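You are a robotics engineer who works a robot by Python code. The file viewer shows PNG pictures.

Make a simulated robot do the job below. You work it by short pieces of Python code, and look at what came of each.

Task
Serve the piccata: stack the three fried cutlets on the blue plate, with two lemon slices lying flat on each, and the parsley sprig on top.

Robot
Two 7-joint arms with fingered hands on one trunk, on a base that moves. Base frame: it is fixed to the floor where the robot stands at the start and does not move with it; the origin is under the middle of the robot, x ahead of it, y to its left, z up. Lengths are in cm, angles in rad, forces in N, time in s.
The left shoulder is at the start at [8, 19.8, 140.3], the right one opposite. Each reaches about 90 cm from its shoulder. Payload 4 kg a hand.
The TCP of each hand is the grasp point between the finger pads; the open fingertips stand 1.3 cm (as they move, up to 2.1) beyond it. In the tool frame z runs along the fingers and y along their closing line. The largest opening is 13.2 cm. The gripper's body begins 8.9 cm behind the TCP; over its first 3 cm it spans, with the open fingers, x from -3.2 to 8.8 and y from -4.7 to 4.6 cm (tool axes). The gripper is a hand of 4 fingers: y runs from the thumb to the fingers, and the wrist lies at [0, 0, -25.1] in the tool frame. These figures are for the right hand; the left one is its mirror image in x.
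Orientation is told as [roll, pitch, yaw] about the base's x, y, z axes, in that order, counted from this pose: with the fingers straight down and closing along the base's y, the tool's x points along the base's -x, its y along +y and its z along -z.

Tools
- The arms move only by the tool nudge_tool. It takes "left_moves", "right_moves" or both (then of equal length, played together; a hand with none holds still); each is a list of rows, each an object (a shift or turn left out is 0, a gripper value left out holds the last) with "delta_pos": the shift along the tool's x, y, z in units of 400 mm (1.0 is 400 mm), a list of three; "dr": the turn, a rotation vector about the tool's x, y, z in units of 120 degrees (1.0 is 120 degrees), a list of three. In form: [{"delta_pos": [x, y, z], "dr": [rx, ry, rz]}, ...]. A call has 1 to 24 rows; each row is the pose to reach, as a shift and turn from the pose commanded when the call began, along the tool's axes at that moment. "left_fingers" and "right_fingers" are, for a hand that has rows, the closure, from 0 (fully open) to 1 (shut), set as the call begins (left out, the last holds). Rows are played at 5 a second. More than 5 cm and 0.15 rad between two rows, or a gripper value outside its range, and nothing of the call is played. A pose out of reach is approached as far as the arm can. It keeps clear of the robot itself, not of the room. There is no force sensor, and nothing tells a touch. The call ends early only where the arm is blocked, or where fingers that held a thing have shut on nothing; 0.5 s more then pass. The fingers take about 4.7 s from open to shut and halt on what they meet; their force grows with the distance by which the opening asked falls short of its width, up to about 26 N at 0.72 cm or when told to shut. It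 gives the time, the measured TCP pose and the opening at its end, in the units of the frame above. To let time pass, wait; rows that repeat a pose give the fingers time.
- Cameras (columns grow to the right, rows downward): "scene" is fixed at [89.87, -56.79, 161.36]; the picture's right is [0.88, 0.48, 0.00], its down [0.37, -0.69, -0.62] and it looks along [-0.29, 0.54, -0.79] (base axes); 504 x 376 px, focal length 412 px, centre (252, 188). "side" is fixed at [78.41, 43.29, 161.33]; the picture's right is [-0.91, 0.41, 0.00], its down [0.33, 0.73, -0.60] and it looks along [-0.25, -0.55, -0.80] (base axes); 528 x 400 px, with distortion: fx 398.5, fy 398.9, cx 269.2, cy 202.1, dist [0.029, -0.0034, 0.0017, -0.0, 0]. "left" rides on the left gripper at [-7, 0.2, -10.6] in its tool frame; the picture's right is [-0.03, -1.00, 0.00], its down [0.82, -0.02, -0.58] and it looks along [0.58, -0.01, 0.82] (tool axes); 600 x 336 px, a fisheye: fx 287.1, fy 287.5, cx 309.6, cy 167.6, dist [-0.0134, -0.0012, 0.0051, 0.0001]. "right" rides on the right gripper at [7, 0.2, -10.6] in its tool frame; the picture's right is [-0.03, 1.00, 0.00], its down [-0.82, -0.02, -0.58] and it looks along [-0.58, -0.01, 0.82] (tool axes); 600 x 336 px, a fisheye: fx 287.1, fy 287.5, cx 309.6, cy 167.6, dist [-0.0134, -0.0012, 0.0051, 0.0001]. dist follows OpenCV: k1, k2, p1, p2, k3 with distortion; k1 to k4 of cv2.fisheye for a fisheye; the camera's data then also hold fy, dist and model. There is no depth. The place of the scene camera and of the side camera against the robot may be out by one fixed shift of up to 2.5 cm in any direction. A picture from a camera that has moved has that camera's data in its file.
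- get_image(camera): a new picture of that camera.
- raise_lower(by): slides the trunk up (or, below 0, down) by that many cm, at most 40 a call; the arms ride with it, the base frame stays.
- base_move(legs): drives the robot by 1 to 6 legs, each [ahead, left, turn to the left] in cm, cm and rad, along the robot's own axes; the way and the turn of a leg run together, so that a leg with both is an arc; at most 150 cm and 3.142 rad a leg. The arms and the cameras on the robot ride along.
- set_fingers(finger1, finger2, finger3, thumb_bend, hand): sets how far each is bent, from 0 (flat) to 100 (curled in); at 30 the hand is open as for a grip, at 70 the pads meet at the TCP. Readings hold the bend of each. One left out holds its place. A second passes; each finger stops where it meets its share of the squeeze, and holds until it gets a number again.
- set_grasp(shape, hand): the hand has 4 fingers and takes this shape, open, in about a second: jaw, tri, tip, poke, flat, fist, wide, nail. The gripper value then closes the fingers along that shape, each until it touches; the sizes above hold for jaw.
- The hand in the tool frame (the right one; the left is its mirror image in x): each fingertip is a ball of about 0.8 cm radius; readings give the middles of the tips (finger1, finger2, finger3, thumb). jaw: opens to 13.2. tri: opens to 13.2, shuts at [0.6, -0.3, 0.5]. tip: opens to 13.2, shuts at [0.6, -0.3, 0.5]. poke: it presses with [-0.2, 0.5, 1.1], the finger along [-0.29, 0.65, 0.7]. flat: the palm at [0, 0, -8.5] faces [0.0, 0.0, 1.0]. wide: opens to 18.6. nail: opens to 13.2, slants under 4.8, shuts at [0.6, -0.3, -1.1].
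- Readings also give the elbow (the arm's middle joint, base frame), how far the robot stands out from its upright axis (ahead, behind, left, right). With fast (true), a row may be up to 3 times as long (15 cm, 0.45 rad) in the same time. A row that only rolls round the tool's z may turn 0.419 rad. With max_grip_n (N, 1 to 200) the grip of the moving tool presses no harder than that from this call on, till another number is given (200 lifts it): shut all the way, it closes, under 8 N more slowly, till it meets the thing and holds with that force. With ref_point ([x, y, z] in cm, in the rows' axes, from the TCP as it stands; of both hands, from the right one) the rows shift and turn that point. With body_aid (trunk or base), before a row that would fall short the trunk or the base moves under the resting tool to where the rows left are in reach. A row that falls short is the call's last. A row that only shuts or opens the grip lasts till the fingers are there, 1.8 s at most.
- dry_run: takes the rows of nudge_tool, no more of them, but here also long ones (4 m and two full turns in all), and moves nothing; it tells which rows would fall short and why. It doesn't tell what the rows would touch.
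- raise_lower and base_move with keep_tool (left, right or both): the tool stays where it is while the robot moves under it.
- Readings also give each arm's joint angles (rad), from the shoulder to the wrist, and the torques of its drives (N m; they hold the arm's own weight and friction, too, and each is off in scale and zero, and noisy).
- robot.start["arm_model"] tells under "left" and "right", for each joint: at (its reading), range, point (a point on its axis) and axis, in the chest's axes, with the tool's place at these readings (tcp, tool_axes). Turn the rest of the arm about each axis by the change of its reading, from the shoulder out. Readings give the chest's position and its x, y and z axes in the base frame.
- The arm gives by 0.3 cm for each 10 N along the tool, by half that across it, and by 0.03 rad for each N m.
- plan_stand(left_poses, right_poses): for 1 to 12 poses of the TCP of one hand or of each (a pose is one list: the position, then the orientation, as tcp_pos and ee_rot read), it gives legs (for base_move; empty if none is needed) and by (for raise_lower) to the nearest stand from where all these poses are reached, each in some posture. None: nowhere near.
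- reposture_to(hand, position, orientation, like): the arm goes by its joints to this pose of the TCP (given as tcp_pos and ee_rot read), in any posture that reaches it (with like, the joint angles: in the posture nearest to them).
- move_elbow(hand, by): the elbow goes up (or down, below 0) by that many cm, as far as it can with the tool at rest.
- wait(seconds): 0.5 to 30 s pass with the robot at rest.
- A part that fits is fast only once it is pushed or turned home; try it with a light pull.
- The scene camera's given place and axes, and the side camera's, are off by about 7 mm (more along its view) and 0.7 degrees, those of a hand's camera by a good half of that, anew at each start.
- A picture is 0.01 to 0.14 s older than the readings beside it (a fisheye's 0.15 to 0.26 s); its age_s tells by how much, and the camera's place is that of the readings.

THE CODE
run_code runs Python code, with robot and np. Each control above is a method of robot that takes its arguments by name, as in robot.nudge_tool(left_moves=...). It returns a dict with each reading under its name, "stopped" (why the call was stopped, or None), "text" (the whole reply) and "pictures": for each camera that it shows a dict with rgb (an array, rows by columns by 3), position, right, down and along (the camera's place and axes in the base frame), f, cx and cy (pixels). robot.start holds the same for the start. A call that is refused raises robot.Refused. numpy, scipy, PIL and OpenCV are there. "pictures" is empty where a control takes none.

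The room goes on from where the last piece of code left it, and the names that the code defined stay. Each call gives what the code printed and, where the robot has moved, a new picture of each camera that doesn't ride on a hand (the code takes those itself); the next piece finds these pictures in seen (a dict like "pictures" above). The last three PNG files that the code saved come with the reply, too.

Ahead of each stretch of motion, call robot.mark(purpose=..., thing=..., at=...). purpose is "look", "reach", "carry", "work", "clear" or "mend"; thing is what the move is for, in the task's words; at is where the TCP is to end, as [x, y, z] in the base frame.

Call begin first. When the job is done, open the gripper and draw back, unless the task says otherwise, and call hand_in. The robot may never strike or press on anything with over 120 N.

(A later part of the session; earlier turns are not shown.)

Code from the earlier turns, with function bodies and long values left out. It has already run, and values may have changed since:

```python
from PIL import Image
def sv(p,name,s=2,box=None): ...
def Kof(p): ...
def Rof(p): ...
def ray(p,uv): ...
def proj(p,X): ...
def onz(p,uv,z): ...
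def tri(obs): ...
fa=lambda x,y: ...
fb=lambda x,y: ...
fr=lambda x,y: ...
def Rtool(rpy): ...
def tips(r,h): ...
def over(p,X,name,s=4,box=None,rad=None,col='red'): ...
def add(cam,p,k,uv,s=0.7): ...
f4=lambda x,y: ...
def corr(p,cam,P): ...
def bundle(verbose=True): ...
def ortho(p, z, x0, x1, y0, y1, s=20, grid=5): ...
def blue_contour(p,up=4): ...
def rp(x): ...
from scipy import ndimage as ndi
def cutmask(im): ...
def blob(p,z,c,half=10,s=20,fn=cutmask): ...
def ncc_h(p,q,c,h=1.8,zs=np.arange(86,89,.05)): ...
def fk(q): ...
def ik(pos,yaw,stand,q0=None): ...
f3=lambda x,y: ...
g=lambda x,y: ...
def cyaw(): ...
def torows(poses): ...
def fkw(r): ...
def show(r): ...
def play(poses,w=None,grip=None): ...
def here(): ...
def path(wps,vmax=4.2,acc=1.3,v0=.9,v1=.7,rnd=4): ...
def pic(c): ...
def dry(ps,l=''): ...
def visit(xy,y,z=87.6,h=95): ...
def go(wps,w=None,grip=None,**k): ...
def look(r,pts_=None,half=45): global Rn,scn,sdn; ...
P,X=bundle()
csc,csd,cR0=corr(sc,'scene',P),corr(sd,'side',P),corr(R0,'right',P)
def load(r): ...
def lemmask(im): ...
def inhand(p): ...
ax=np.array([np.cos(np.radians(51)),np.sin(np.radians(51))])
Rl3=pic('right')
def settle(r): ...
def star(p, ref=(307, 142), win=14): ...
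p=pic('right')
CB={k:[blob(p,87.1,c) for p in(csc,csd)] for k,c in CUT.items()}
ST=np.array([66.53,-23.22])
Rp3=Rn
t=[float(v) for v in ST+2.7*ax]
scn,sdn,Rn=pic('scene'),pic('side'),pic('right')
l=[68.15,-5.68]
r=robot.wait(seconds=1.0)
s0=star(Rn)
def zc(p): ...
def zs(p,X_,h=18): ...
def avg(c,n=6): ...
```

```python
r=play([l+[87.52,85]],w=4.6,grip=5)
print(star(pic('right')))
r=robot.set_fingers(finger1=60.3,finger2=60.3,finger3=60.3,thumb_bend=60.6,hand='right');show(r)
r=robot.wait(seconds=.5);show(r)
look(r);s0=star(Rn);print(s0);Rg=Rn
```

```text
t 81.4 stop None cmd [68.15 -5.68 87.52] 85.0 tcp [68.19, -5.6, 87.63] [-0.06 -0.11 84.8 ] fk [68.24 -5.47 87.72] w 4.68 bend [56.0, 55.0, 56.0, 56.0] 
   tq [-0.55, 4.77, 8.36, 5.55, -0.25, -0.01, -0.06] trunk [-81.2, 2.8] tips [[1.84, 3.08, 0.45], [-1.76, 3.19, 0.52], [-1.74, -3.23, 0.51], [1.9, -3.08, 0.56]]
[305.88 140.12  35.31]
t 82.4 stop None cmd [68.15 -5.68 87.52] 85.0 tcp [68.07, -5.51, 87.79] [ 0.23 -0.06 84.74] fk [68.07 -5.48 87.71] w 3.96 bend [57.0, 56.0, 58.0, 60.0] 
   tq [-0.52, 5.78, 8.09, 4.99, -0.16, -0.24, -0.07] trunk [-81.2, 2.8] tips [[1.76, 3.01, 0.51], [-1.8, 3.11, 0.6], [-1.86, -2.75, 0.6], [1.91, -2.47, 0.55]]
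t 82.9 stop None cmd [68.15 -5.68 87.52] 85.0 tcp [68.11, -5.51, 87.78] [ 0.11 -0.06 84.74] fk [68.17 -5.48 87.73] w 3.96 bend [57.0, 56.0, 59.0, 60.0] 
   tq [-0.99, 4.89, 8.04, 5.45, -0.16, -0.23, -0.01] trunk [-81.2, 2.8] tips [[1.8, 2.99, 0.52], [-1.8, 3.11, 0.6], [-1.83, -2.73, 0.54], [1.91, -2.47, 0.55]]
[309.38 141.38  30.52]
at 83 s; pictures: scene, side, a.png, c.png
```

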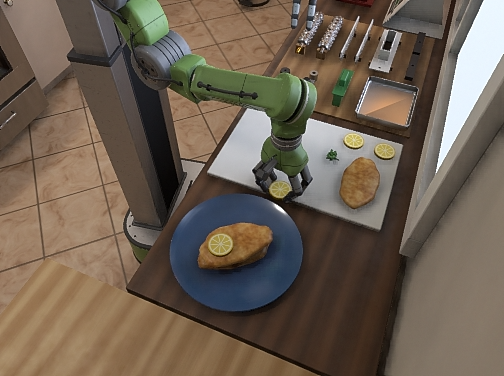

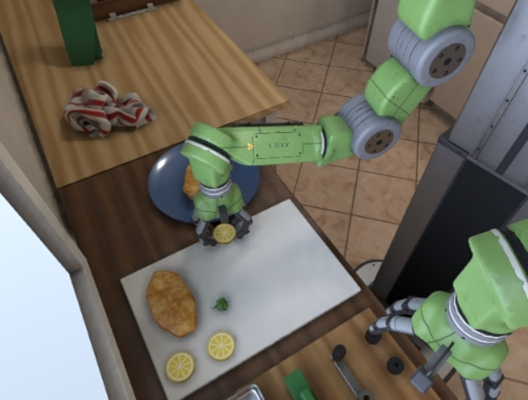

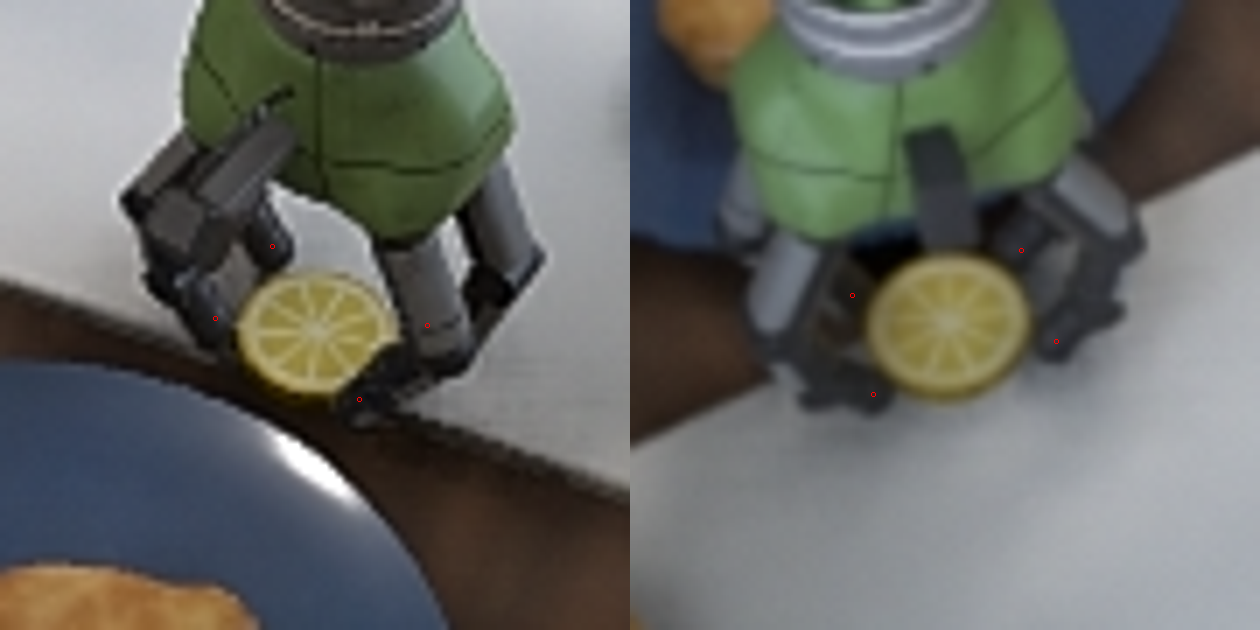

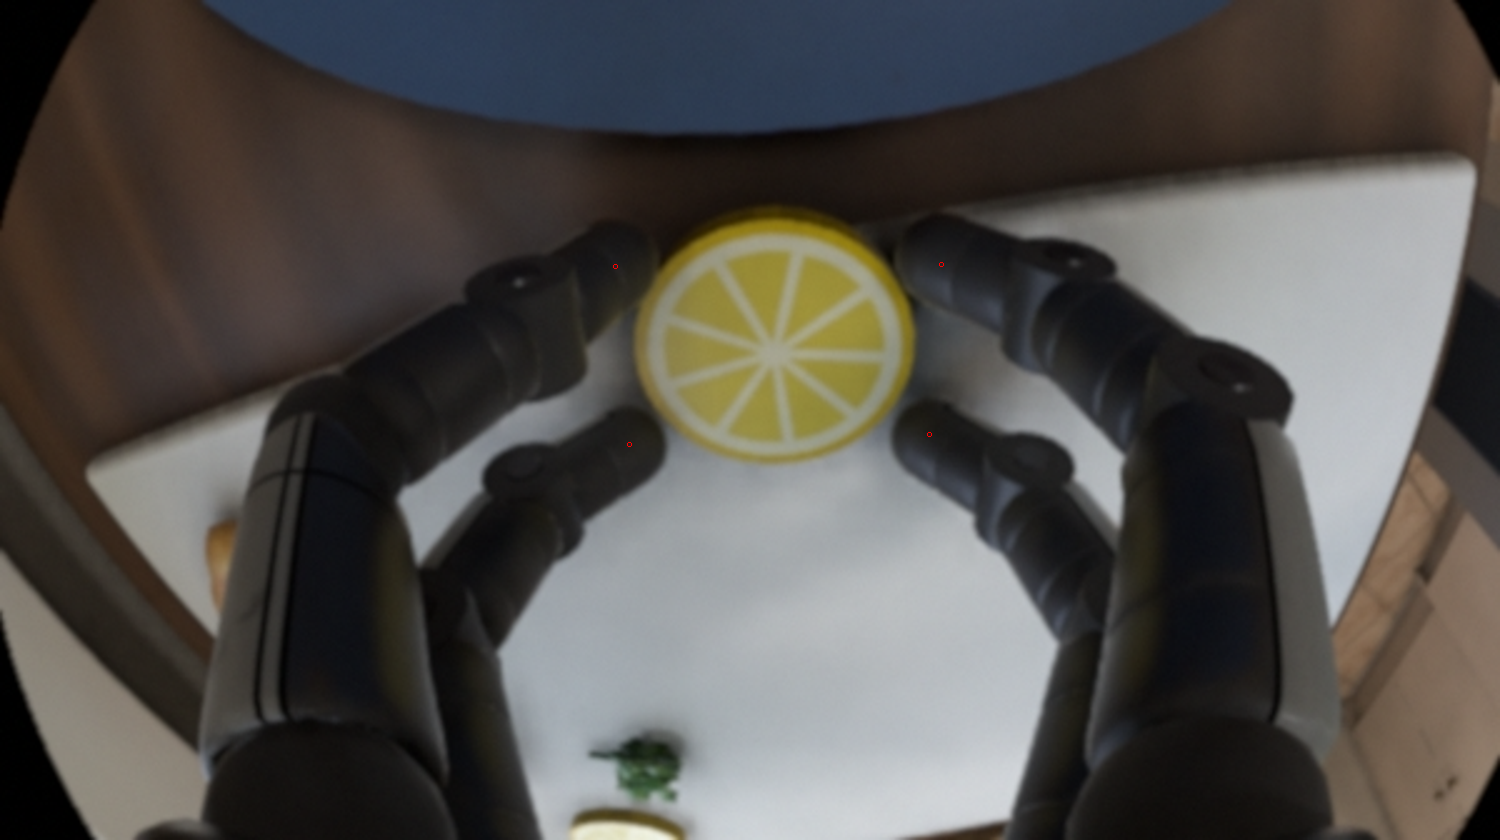

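```python
r=play([l+[87.55,85]],w=0,grip=3)
r=robot.wait(seconds=.5);show(r)
look(r);s0=star(Rn);print(s0);Rg=Rn
```

```text
t 84.0 stop None cmd [68.15 -5.68 87.55] 85.0 tcp [68.24, -5.46, 87.54] [ 0.11  0.   84.74] fk [68.13 -5.49 87.66] w 3.1 bend [59.0, 58.0, 62.0, 62.0] 
   tq [-0.84, 5.81, 8.56, 5.92, -0.19, -0.23, -0.03] trunk [-81.2, 2.8] tips [[1.78, 2.56, 0.48], [-1.76, 2.82, 0.42], [-1.84, -2.2, 0.58], [1.94, -1.99, 0.47]]
t 84.5 stop None cmd [68.15 -5.68 87.55] 85.0 tcp [68.24, -5.46, 87.54] [ 0.11  0.   84.86] fk [68.19 -5.53 87.72] w 3.1 bend [59.0, 58.0, 62.0, 62.0] 
   tq [-0.64, 5.9, 8.85, 5.77, -0.17, -0.19, -0.05] trunk [-81.2, 2.8] tips [[1.78, 2.56, 0.48], [-1.76, 2.82, 0.42], [-1.84, -2.2, 0.58], [1.94, -1.99, 0.47]]
[313.38 144.12  30.38]
at 85 s; pictures: scene, side, a.png, c.png
```

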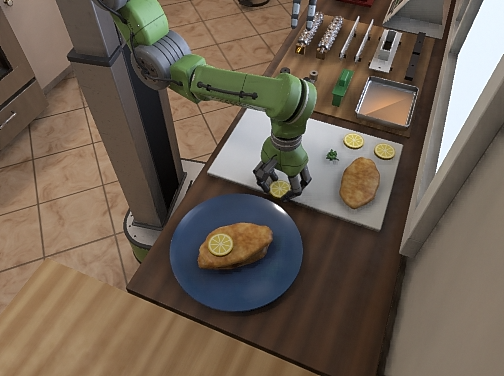

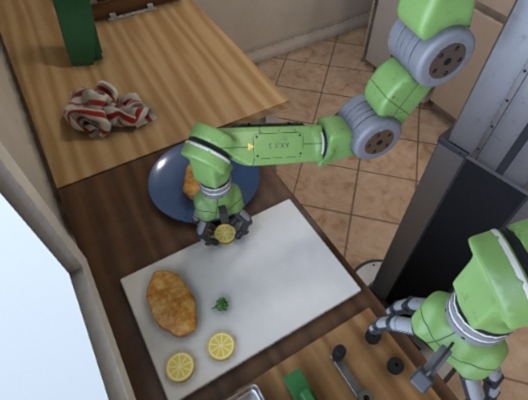

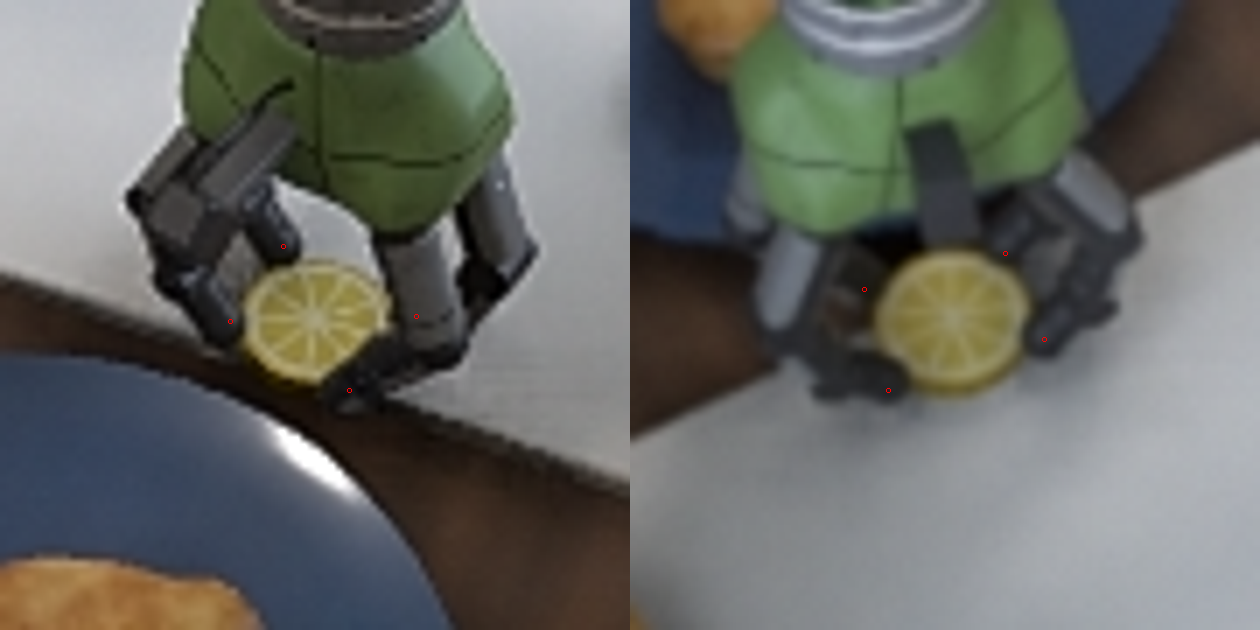

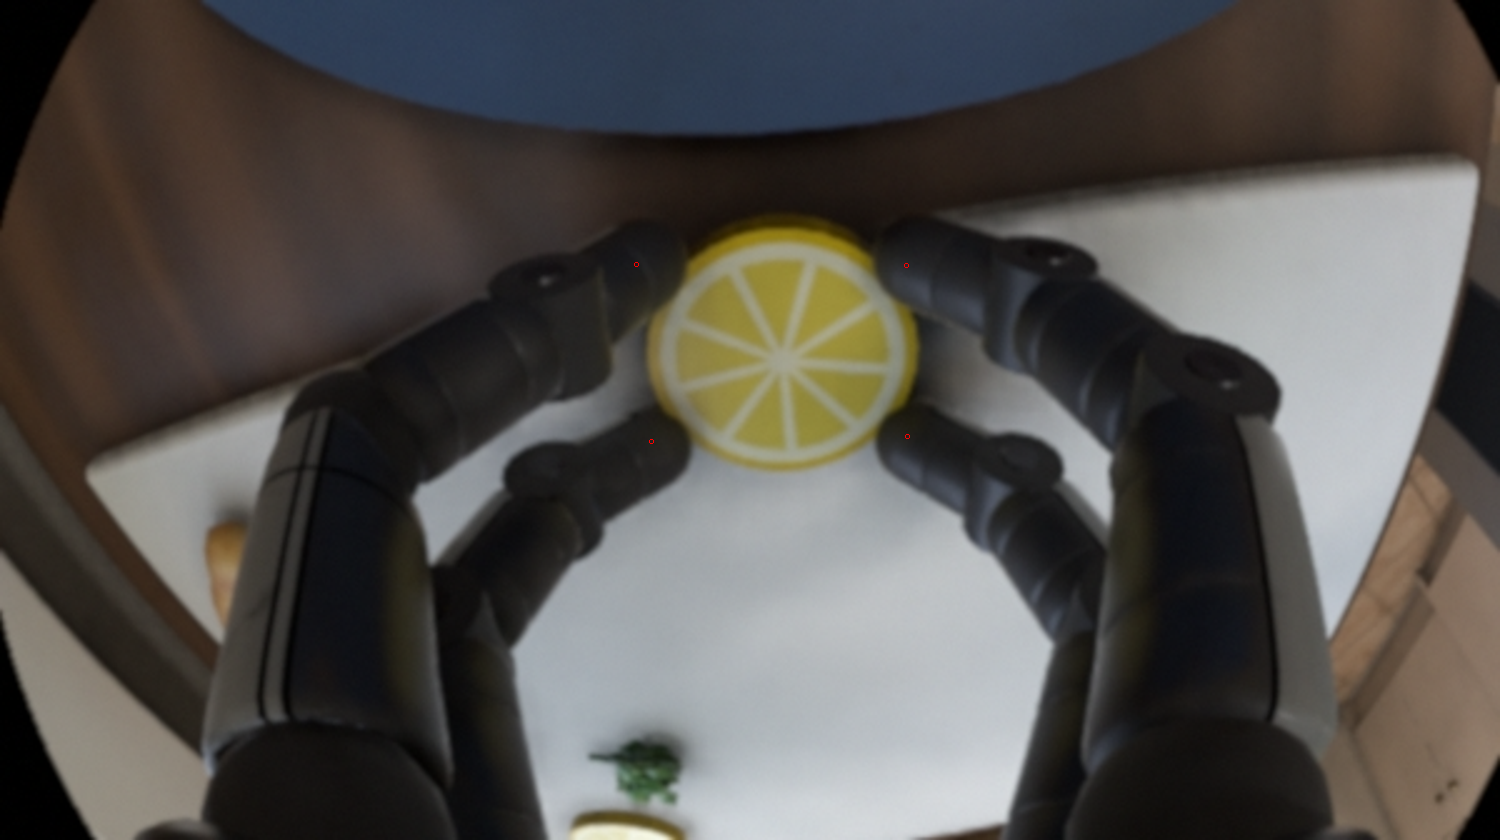

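```python
def lock(r,extra=.5):
    y=np.abs(np.array(r['right_fingertips'])[:,1]); b=((70-(y-.8)/.165)+np.array(r['right_bend']))/2+extra; b=[round(float(v),1) for v in b];print('lock',b)
    r=robot.set_fingers(finger1=b[0],finger2=b[1],finger3=b[2],thumb_bend=b[3],hand='right');show(r);return r
r=lock(r);print(star(pic('right')))
robot.mark(purpose='carry',thing='lemon slice',at=t+[91.0])
r=go([l+[89.0,85]],v0=.4,acc=.3,v1=.6)
look(r);print(s0,star(Rn))
```

```text
lock [59.7, 58.4, 62.3, 62.9]
t 85.4 stop None cmd [68.15 -5.68 87.55] 85.0 tcp [68.27, -5.47, 87.55] [-0.06 -0.11 84.8 ] fk [68.21 -5.49 87.71] w 3.38 bend [59.0, 58.0, 61.0, 61.0] 
   tq [-0.5, 5.26, 8.34, 5.85, -0.13, -0.14, -0.05] trunk [-81.2, 2.8] tips [[1.78, 2.56, 0.48], [-1.76, 2.82, 0.42], [-1.9, -2.35, 0.49], [1.8, -2.27, 0.57]]
[312.62 143.62  29.72]
t 86.5 stop None cmd [68.15 -5.68 89.  ] 85.0 tcp [68.14, -5.62, 89.07] [-0.06  0.   84.68] fk [68.21 -5.51 89.16] w 3.12 bend [60.0, 59.0, 62.0, 62.0] 
   tq [-0.81, 6.7, 9.48, 5.97, -0.2, -0.05, -0.01] trunk [-81.2, 2.8] tips [[1.78, 2.56, 0.48], [-1.85, 2.71, 0.5], [-1.79, -2.04, 0.48], [1.94, -2.07, 0.52]]
[313.38 144.12  30.38] [311.12 129.88  33.11]
at 86 s; pictures: scene, side, a.png, c.png
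```

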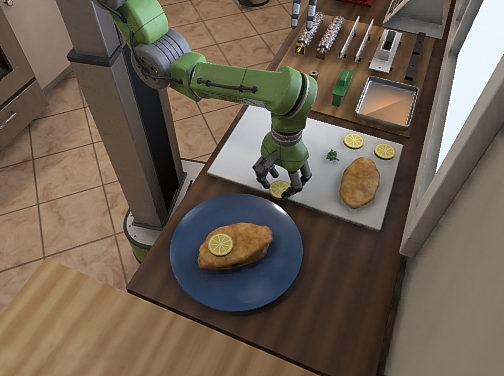

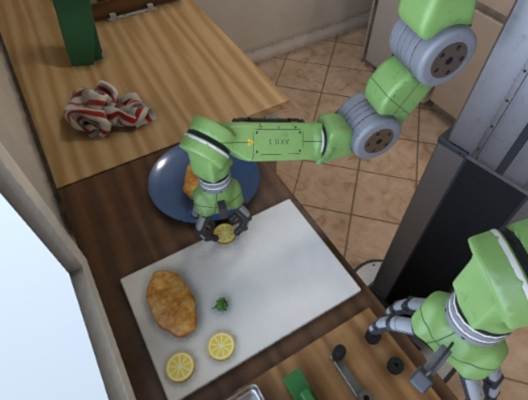

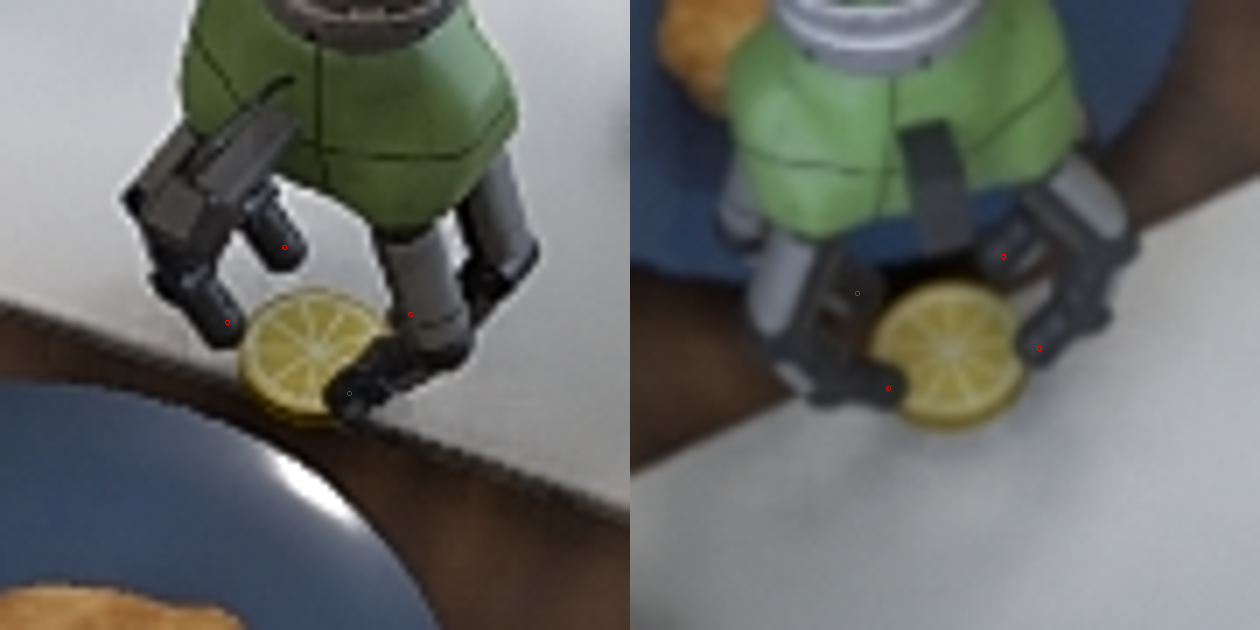

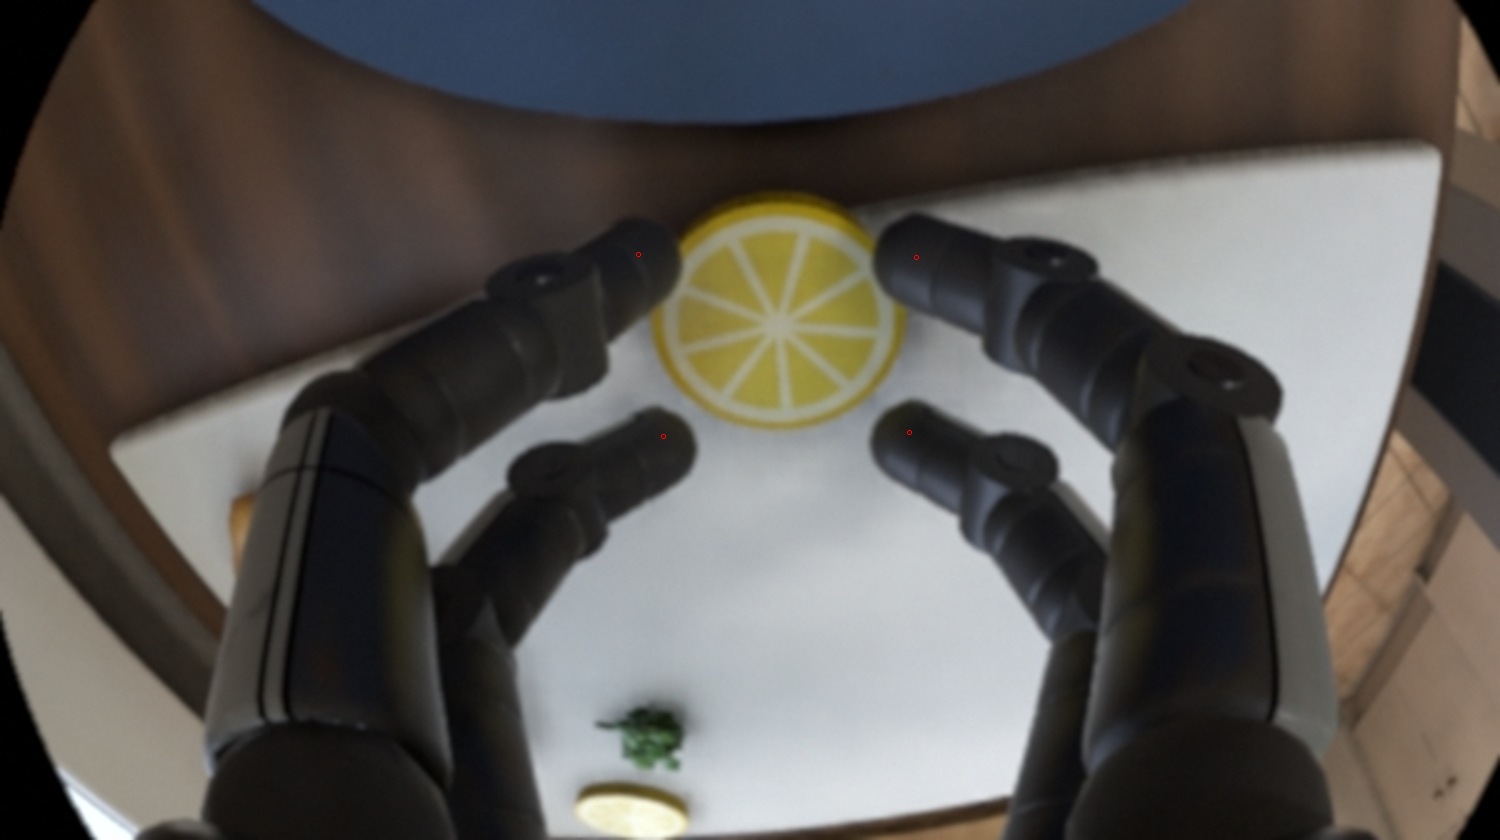

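```python
pos=onz(corr(Rn,'right',P),star(Rn,(306,130))[:2],86.9);print(pos)
l=[float(pos[0]),float(pos[1]-.25)]
robot.mark(purpose='mend',thing='lemon slice',at=l+[87.55])
r=play([here(),here(),l+[88.9,85],l+[88.3,85],l+[87.8,85],l+[87.55,85]],w=4.7,grip=10)
print(star(pic('right')))
r=play([here()],w=0,grip=6)
r=robot.wait(seconds=.7);show(r)
Rg=pic('right');print(star(Rg))
r=play([l+[z,85] for z in(87.61,87.67,87.73,87.79,87.85)])
r=robot.wait(seconds=.5);show(r)
look(r);print(star(Rn))
Image.fromarray(np.hstack([zc(Rg),zc(Rn)])).save('b.png')
```

```text
[67.95 -5.24 86.9 ]
t 88.4 stop None cmd [67.95 -5.49 87.55] 85.0 tcp [68.07, -5.43, 87.71] [-0.06  0.   84.8 ] fk [68.01 -5.3  87.71] w 4.65 bend [56.0, 56.0, 56.0, 56.0] 
   tq [-0.3, 6.09, 8.65, 5.4, -0.12, -0.06, -0.07] trunk [-81.2, 2.8] tips [[1.88, 3.15, 0.4], [-1.72, 3.23, 0.6], [-1.88, -3.1, 0.5], [1.91, -3.1, 0.49]]
[307.38 137.88  31.39]
t 89.7 stop None cmd [67.95 -5.49 87.55] 85.0 tcp [67.93, -5.16, 87.66] [-0.06  0.   84.8 ] fk [68.   -5.25 87.74] w 3.12 bend [61.0, 61.0, 61.0, 60.0] 
   tq [-0.85, 5.46, 8.45, 5.94, -0.05, -0.08, -0.03] trunk [-81.2, 2.8] tips [[1.83, 2.31, 0.53], [-1.82, 2.17, 0.5], [-1.88, -2.35, 0.52], [1.8, -2.3, 0.5]]
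t 90.4 stop None cmd [67.95 -5.49 87.55] 85.0 tcp [67.93, -5.15, 87.66] [-0.06  0.   84.8 ] fk [68.01 -5.25 87.73] w 3.12 bend [61.0, 62.0, 61.0, 60.0] 
   tq [-0.64, 5.79, 8.56, 5.67, -0.06, -0.03, -0.06] trunk [-81.2, 2.8] tips [[1.83, 2.31, 0.53], [-1.82, 2.17, 0.5], [-1.74, -2.34, 0.51], [1.8, -2.3, 0.5]]
[305.62 140.12  27.24]
t 91.8 stop None cmd [67.95 -5.49 87.85] 85.0 tcp [68.02, -5.31, 87.84] [-0.06  0.   84.68] fk [67.93 -5.33 88.  ] w 3.07 bend [63.0, 63.0, 62.0, 61.0] 
   tq [-0.65, 6.5, 9.34, 5.71, -0.28, -0.09, -0.09] trunk [-81.2, 2.8] tips [[1.81, 2.03, 0.4], [-1.85, 1.96, 0.41], [-1.8, -2.09, 0.37], [1.8, -2.02, 0.22]]
t 92.3 stop None cmd [67.95 -5.49 87.85] 85.0 tcp [68.01, -5.29, 87.84] [-0.06  0.   84.68] fk [67.96 -5.35 88.  ] w 3.07 bend [63.0, 63.0, 62.0, 61.0] 
   tq [-0.81, 5.14, 8.76, 5.71, -0.02, 0.11, -0.07] trunk [-81.2, 2.8] tips [[1.81, 2.03, 0.4], [-1.85, 1.96, 0.41], [-1.8, -2.09, 0.37], [1.8, -2.02, 0.22]]
[303.38 136.38  31.79]
at 92 s; pictures: scene, side, a.png, c.png, b.png
```

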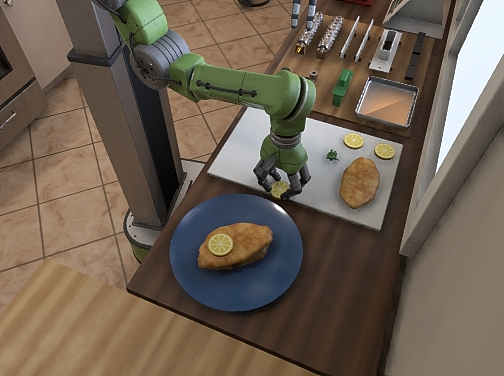

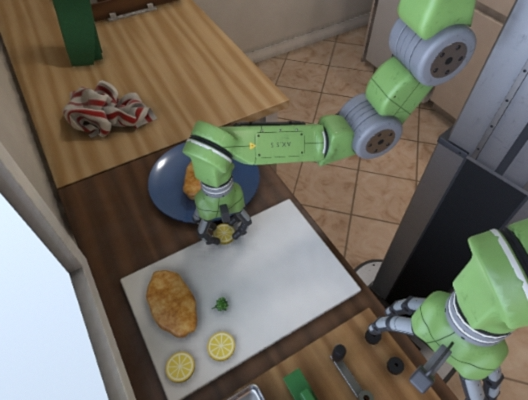

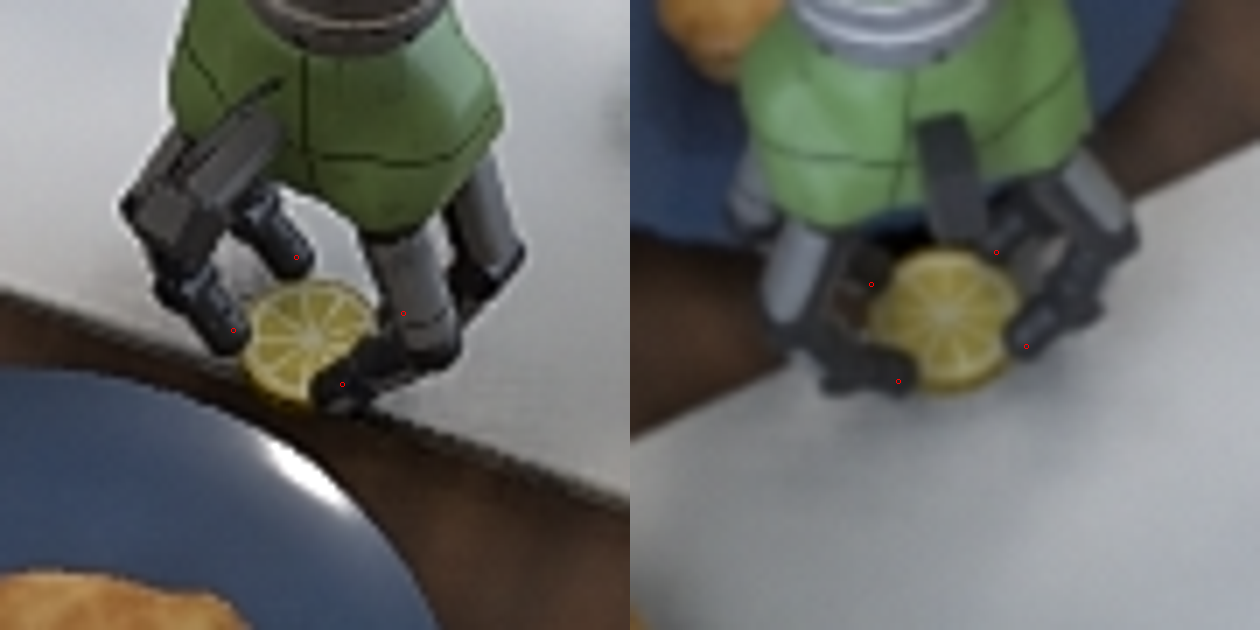

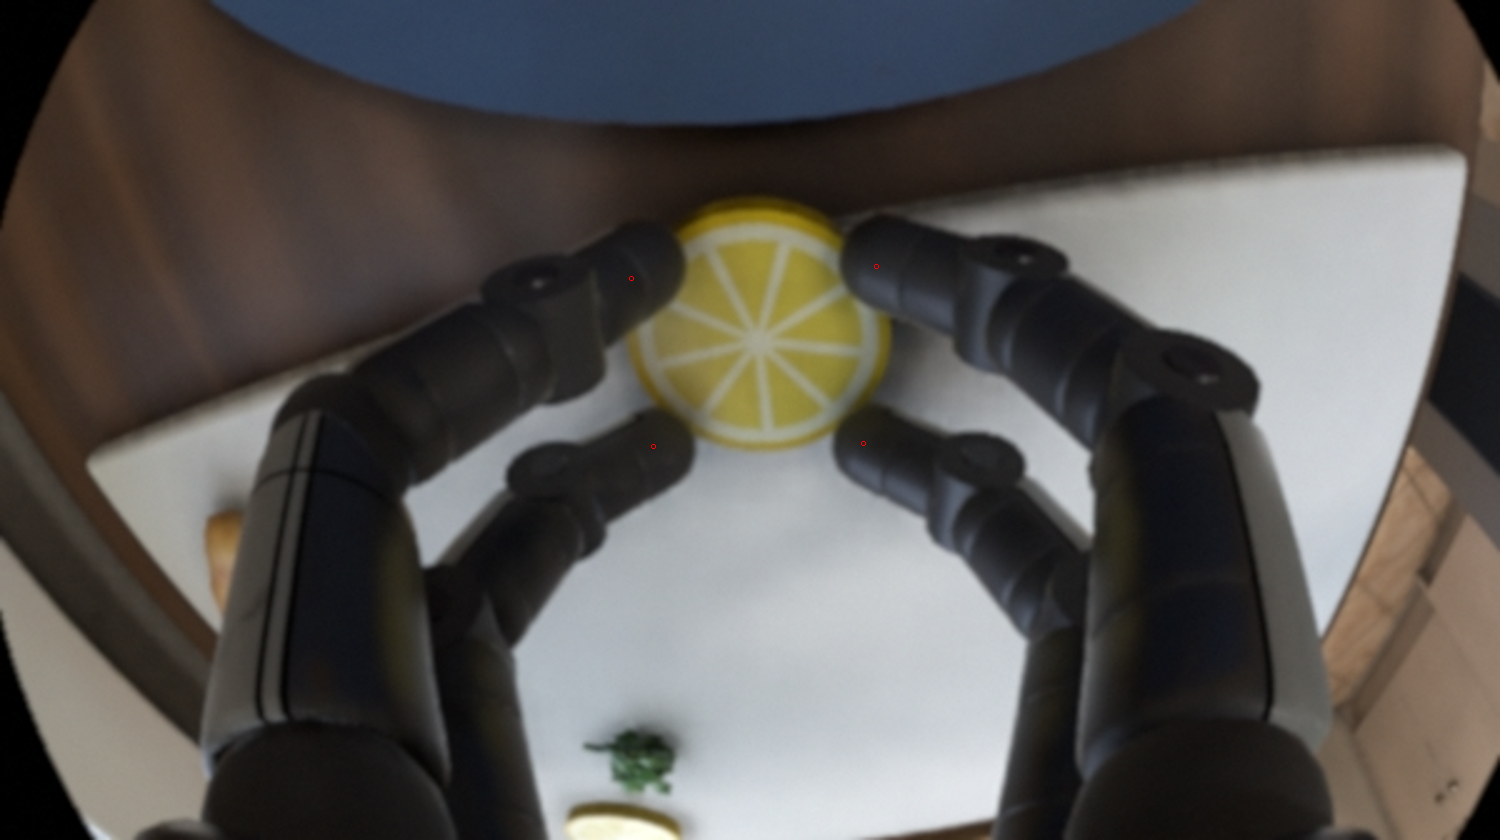

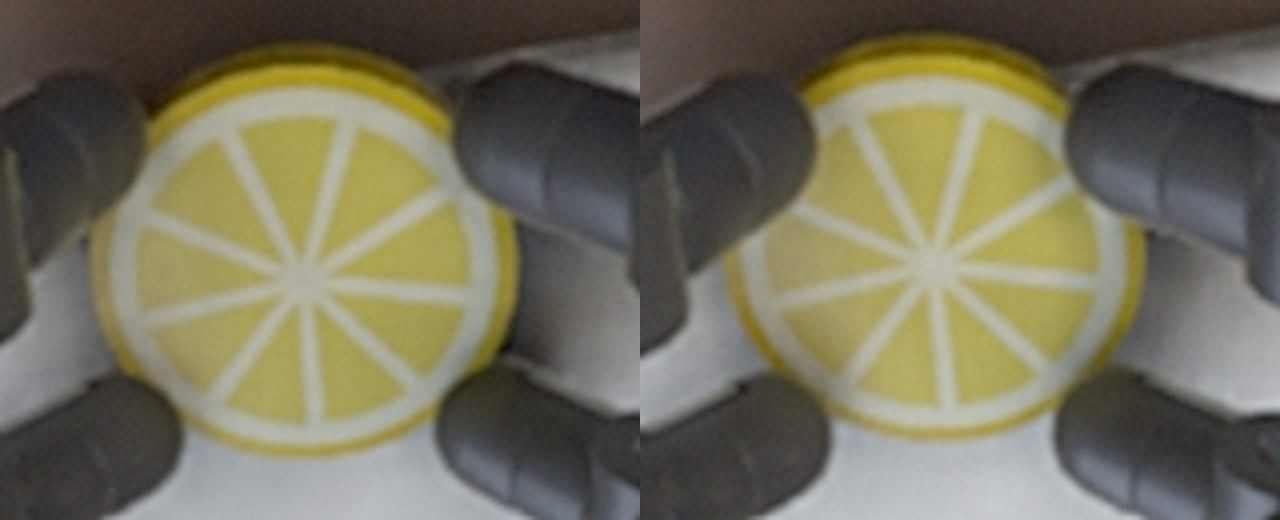

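```python
robot.mark(purpose='carry',thing='lemon slice',at=t+[91.2])
r=go([l+[89.4,85]],v0=.2,acc=.2,v1=.4)
s1=star(pic('right'))
r=robot.wait(seconds=1.0);show(r)
look(r);print(s1,star(Rn))
```

```text
t 93.4 stop None cmd [67.95 -5.49 89.4 ] 85.0 tcp [67.98, -5.33, 89.48] [-0.17  0.   84.8 ] fk [67.88 -5.35 89.47] w 3.05 bend [63.0, 63.0, 62.0, 61.0] 
   tq [-1.12, 6.49, 9.5, 5.95, -0.2, 0.0, -0.09] trunk [-81.2, 2.8] tips [[1.81, 2.03, 0.4], [-1.85, 1.96, 0.41], [-1.8, -2.09, 0.37], [1.92, -2.01, 0.36]]
t 94.4 stop None cmd [67.95 -5.49 89.4 ] 85.0 tcp [67.97, -5.33, 89.44] [-0.06  0.   84.8 ] fk [67.93 -5.34 89.47] w 3.05 bend [63.0, 63.0, 62.0, 61.0] 
   tq [-0.64, 6.38, 9.73, 6.39, -0.15, -0.1, -0.06] trunk [-81.2, 2.8] tips [[1.81, 2.03, 0.4], [-1.85, 1.96, 0.41], [-1.8, -2.09, 0.37], [1.92, -2.01, 0.36]]
[303.12 136.12  31.33] [303.38 136.12  29.06]
at 94 s; pictures: scene, side, a.png, c.png
```

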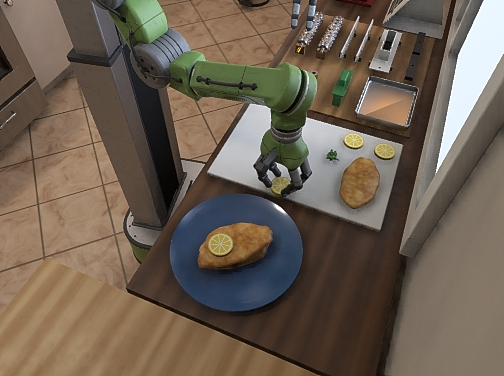

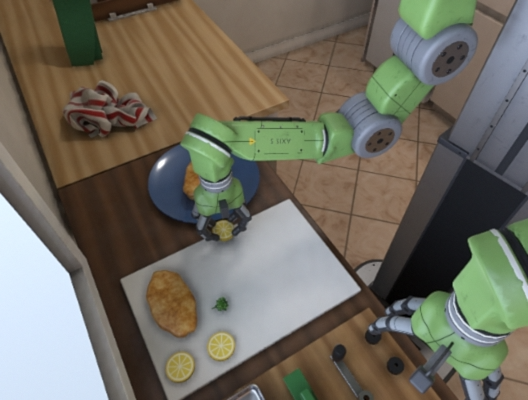

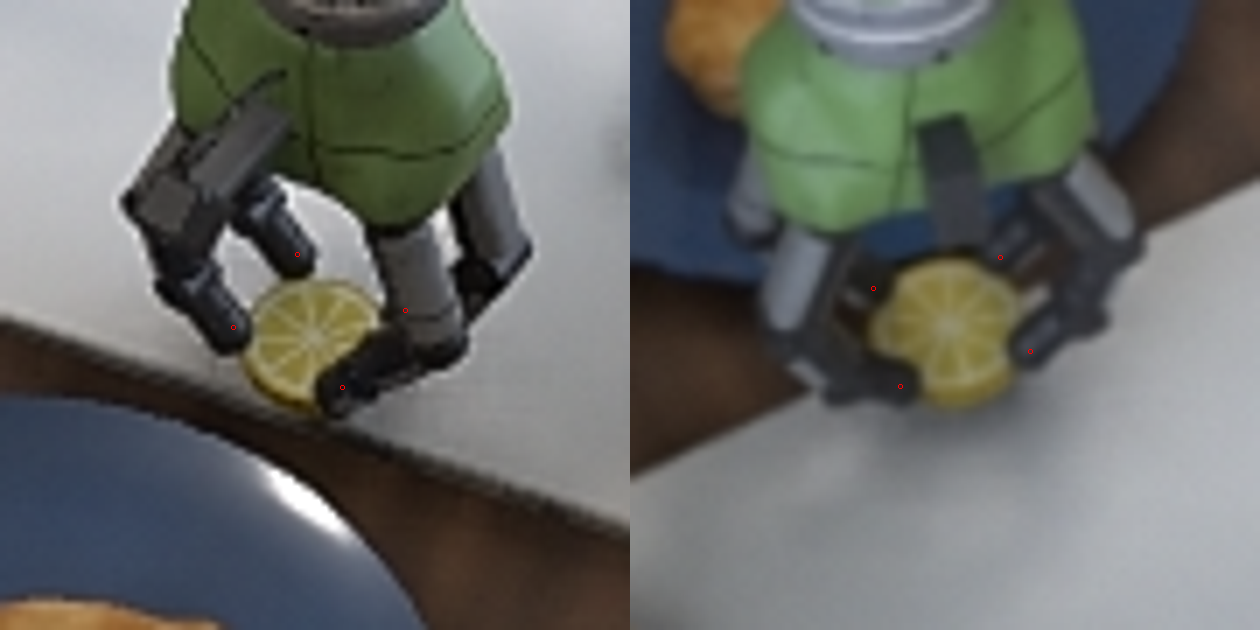

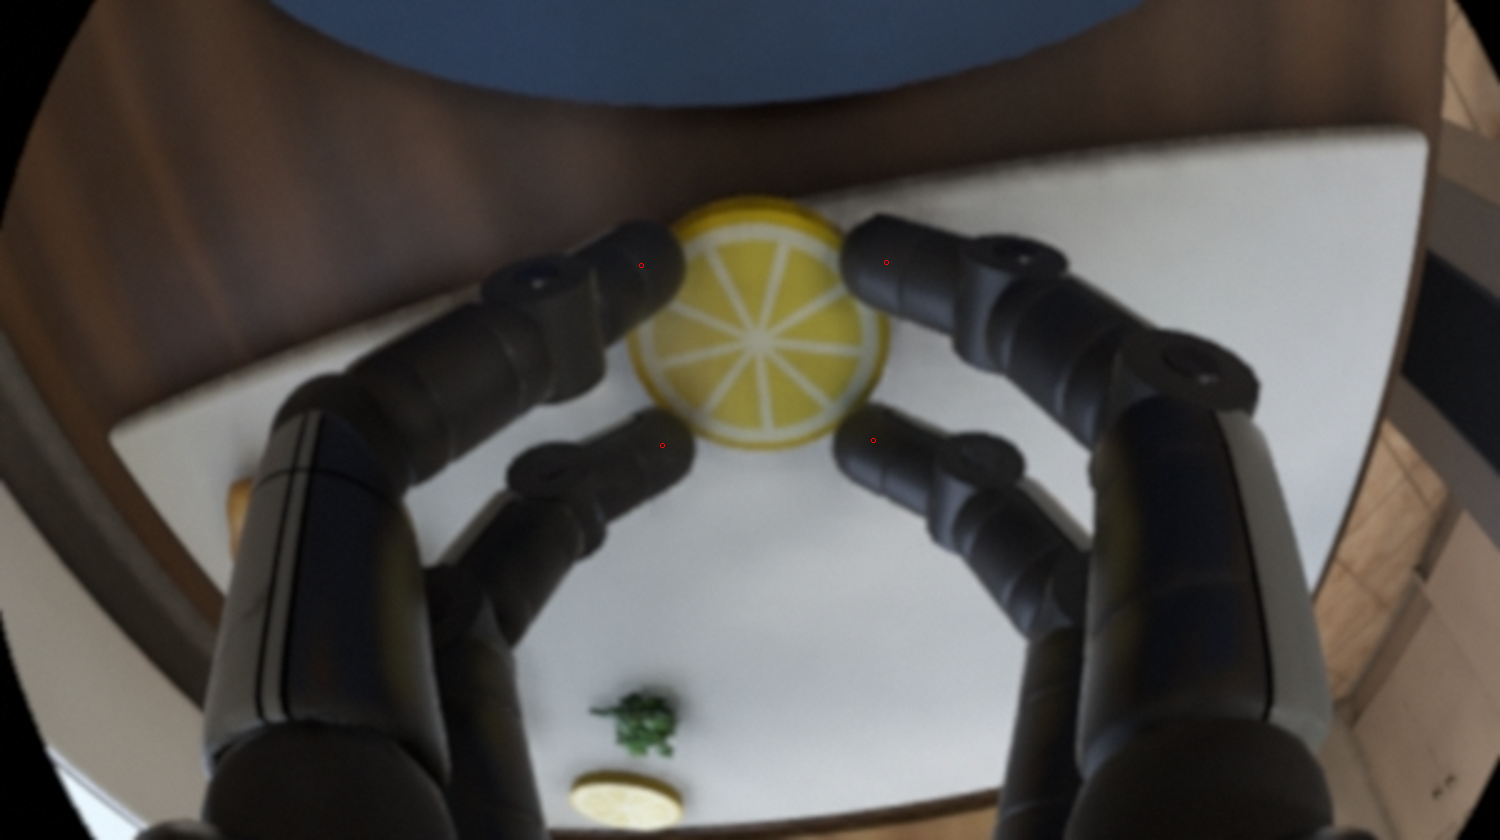

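```python
t=[float(v) for v in ST+2.7*ax+[-.08,0]]
r=go([[67.95,-9,92.4,78],t+[92.7,51],t+[91.15,51]],vmax=2.0,acc=.4,v0=.4,v1=.25,rnd=2)
look(r);print(star(Rn))
```

```text
t 97.7 stop None cmd [ 68.15 -21.12  91.15] 51.0 tcp [68.1, -20.97, 91.19] [ 0.06  0.11 50.94] fk [ 67.95 -21.09  91.08] w 3.05 bend [63.0, 63.0, 62.0, 61.0] 
   tq [-0.84, 8.32, 10.68, 6.67, -0.22, 0.03, -0.1] trunk [-81.2, 2.8] tips [[1.81, 2.03, 0.4], [-1.85, 1.96, 0.41], [-1.8, -2.09, 0.37], [1.92, -2.01, 0.36]]
[302.62 136.12  23.08]
at 98 s; pictures: scene, side, a.png, c.png
```

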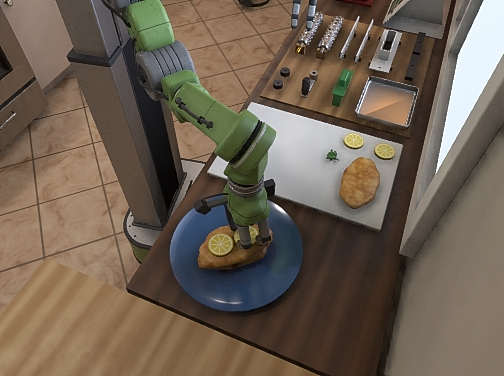

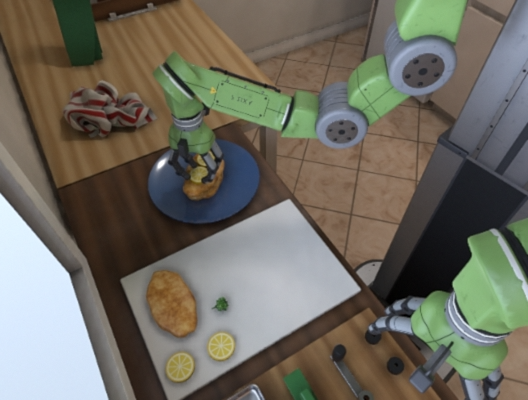

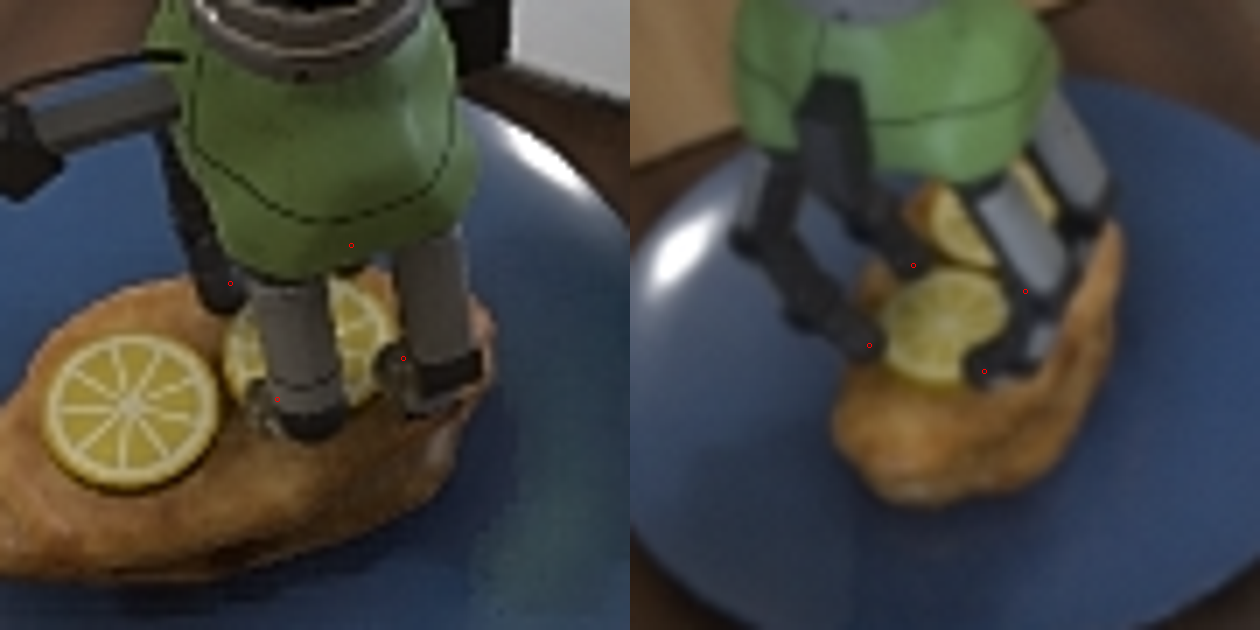

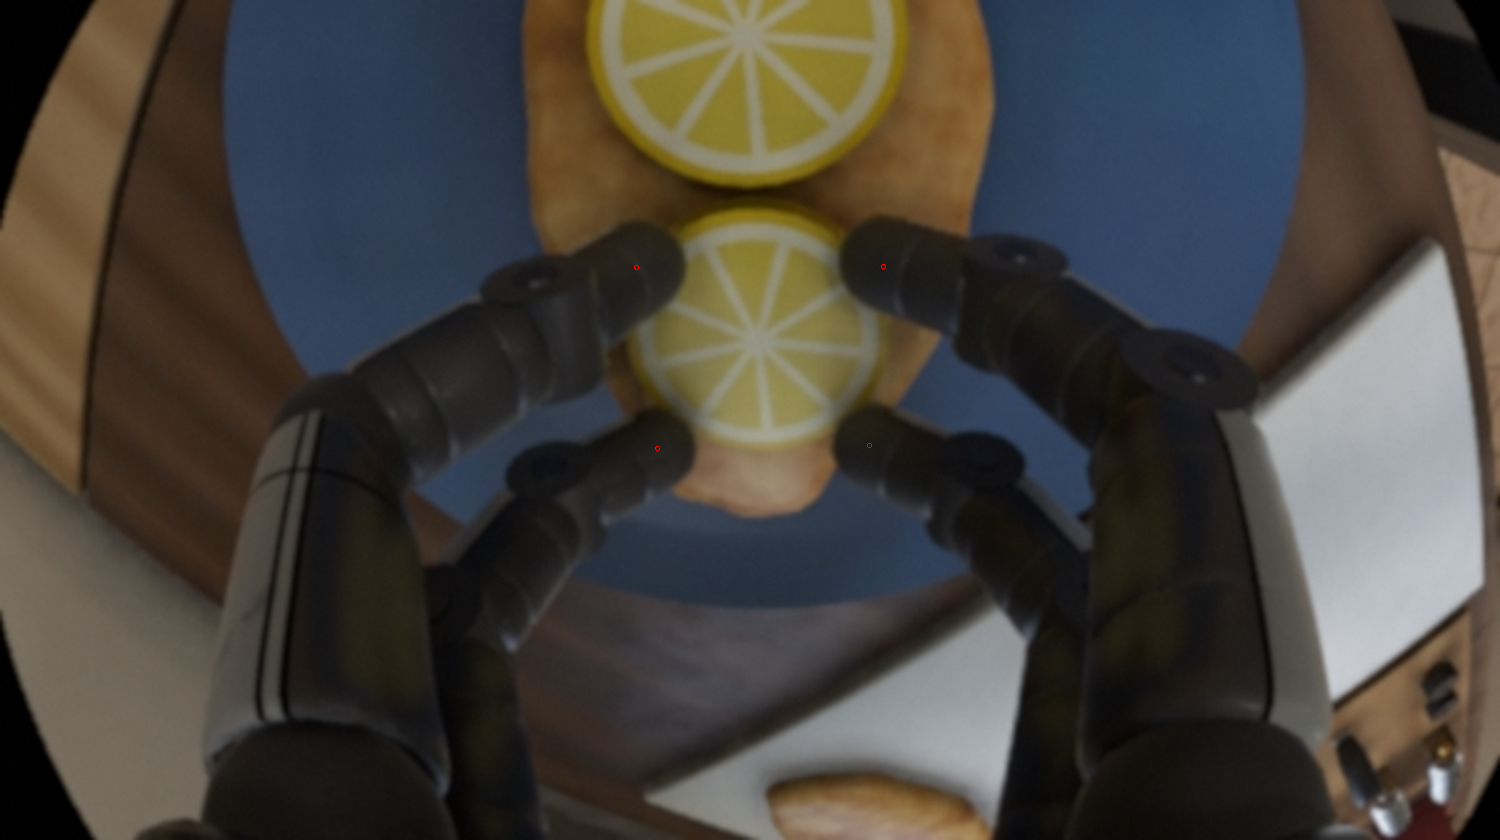

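```python
print('frame edge',(proj(csc,[[95.62,-9.88,z] for z in(89.3,110,125)])+.5)*3,(proj(csd,[[95.62,-9.88,z] for z in(89.3,110,120)])+.5)*3)
robot.mark(purpose='clear',thing='lemon slice',at=t+[91.15])
r=play([here()],w=5.3)
assert r['right_width']>4.4
C_=[float(v) for v in (CB['C'][0]['c']+CB['C'][1]['c'])/2+[0,-.1]];print(C_)
robot.mark(purpose='reach',thing='third fried cutlet',at=C_+[87.72])
r=go([t+[95,51],C_+[93.5,96],C_+[87.72,96]],w=10.0,grip=9,rnd=3,v1=.35,acc=.9,vmax=3.6)
look(r);print(r['right_joint angles'])
c1,c2=corr(scn,'scene',P),corr(sdn,'side',P)
Image.fromarray(np.hstack([ortho(c,90.05,57,77,-33,-13,30) for c in(c1,c2)])).save('b.png')
```

```text
frame edge [[1195.81  756.45]
 [1309.93  560.72]
 [1437.84  341.36]] [[261.05 774.58]
 [119.61 583.3 ]
 [ 20.49 450.38]]
t 98.6 stop None cmd [ 68.15 -21.12  91.15] 51.0 tcp [68.09, -20.95, 91.22] [-0.06  0.11 50.94] fk [ 67.9  -21.02  91.04] w 5.25 bend [54.0, 54.0, 54.0, 54.0] 
   tq [-0.67, 8.73, 10.31, 6.52, -0.14, -0.08, -0.07] trunk [-81.2, 2.8] tips [[1.8, 3.45, 0.47], [-1.8, 3.48, 0.5], [-1.84, -3.45, 0.48], [1.85, -3.39, 0.49]]
[82.6911780658408, 5.029895792788169]
t 102.3 stop None cmd [82.69  5.03 87.72] 96.0 tcp [82.58, 4.98, 87.71] [ 0.11 -0.06 95.8 ] fk [82.6   5.07 87.98] w 9.78 bend [40.0, 40.0, 40.0, 41.0] 
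   tq [-0.41, 13.99, 11.69, 6.74, -0.13, -0.09, -0.09] trunk [-81.2, 2.8] tips [[1.77, 5.9, 0.52], [-1.8, 5.82, 0.56], [-1.8, -5.81, 0.59], [1.7, -5.81, 0.47]]
[0.134, 0.311, 0.318, 1.07, 2.426, 2.096, -0.654]
at 102 s; pictures: scene, side, a.png, c.png, b.png
```

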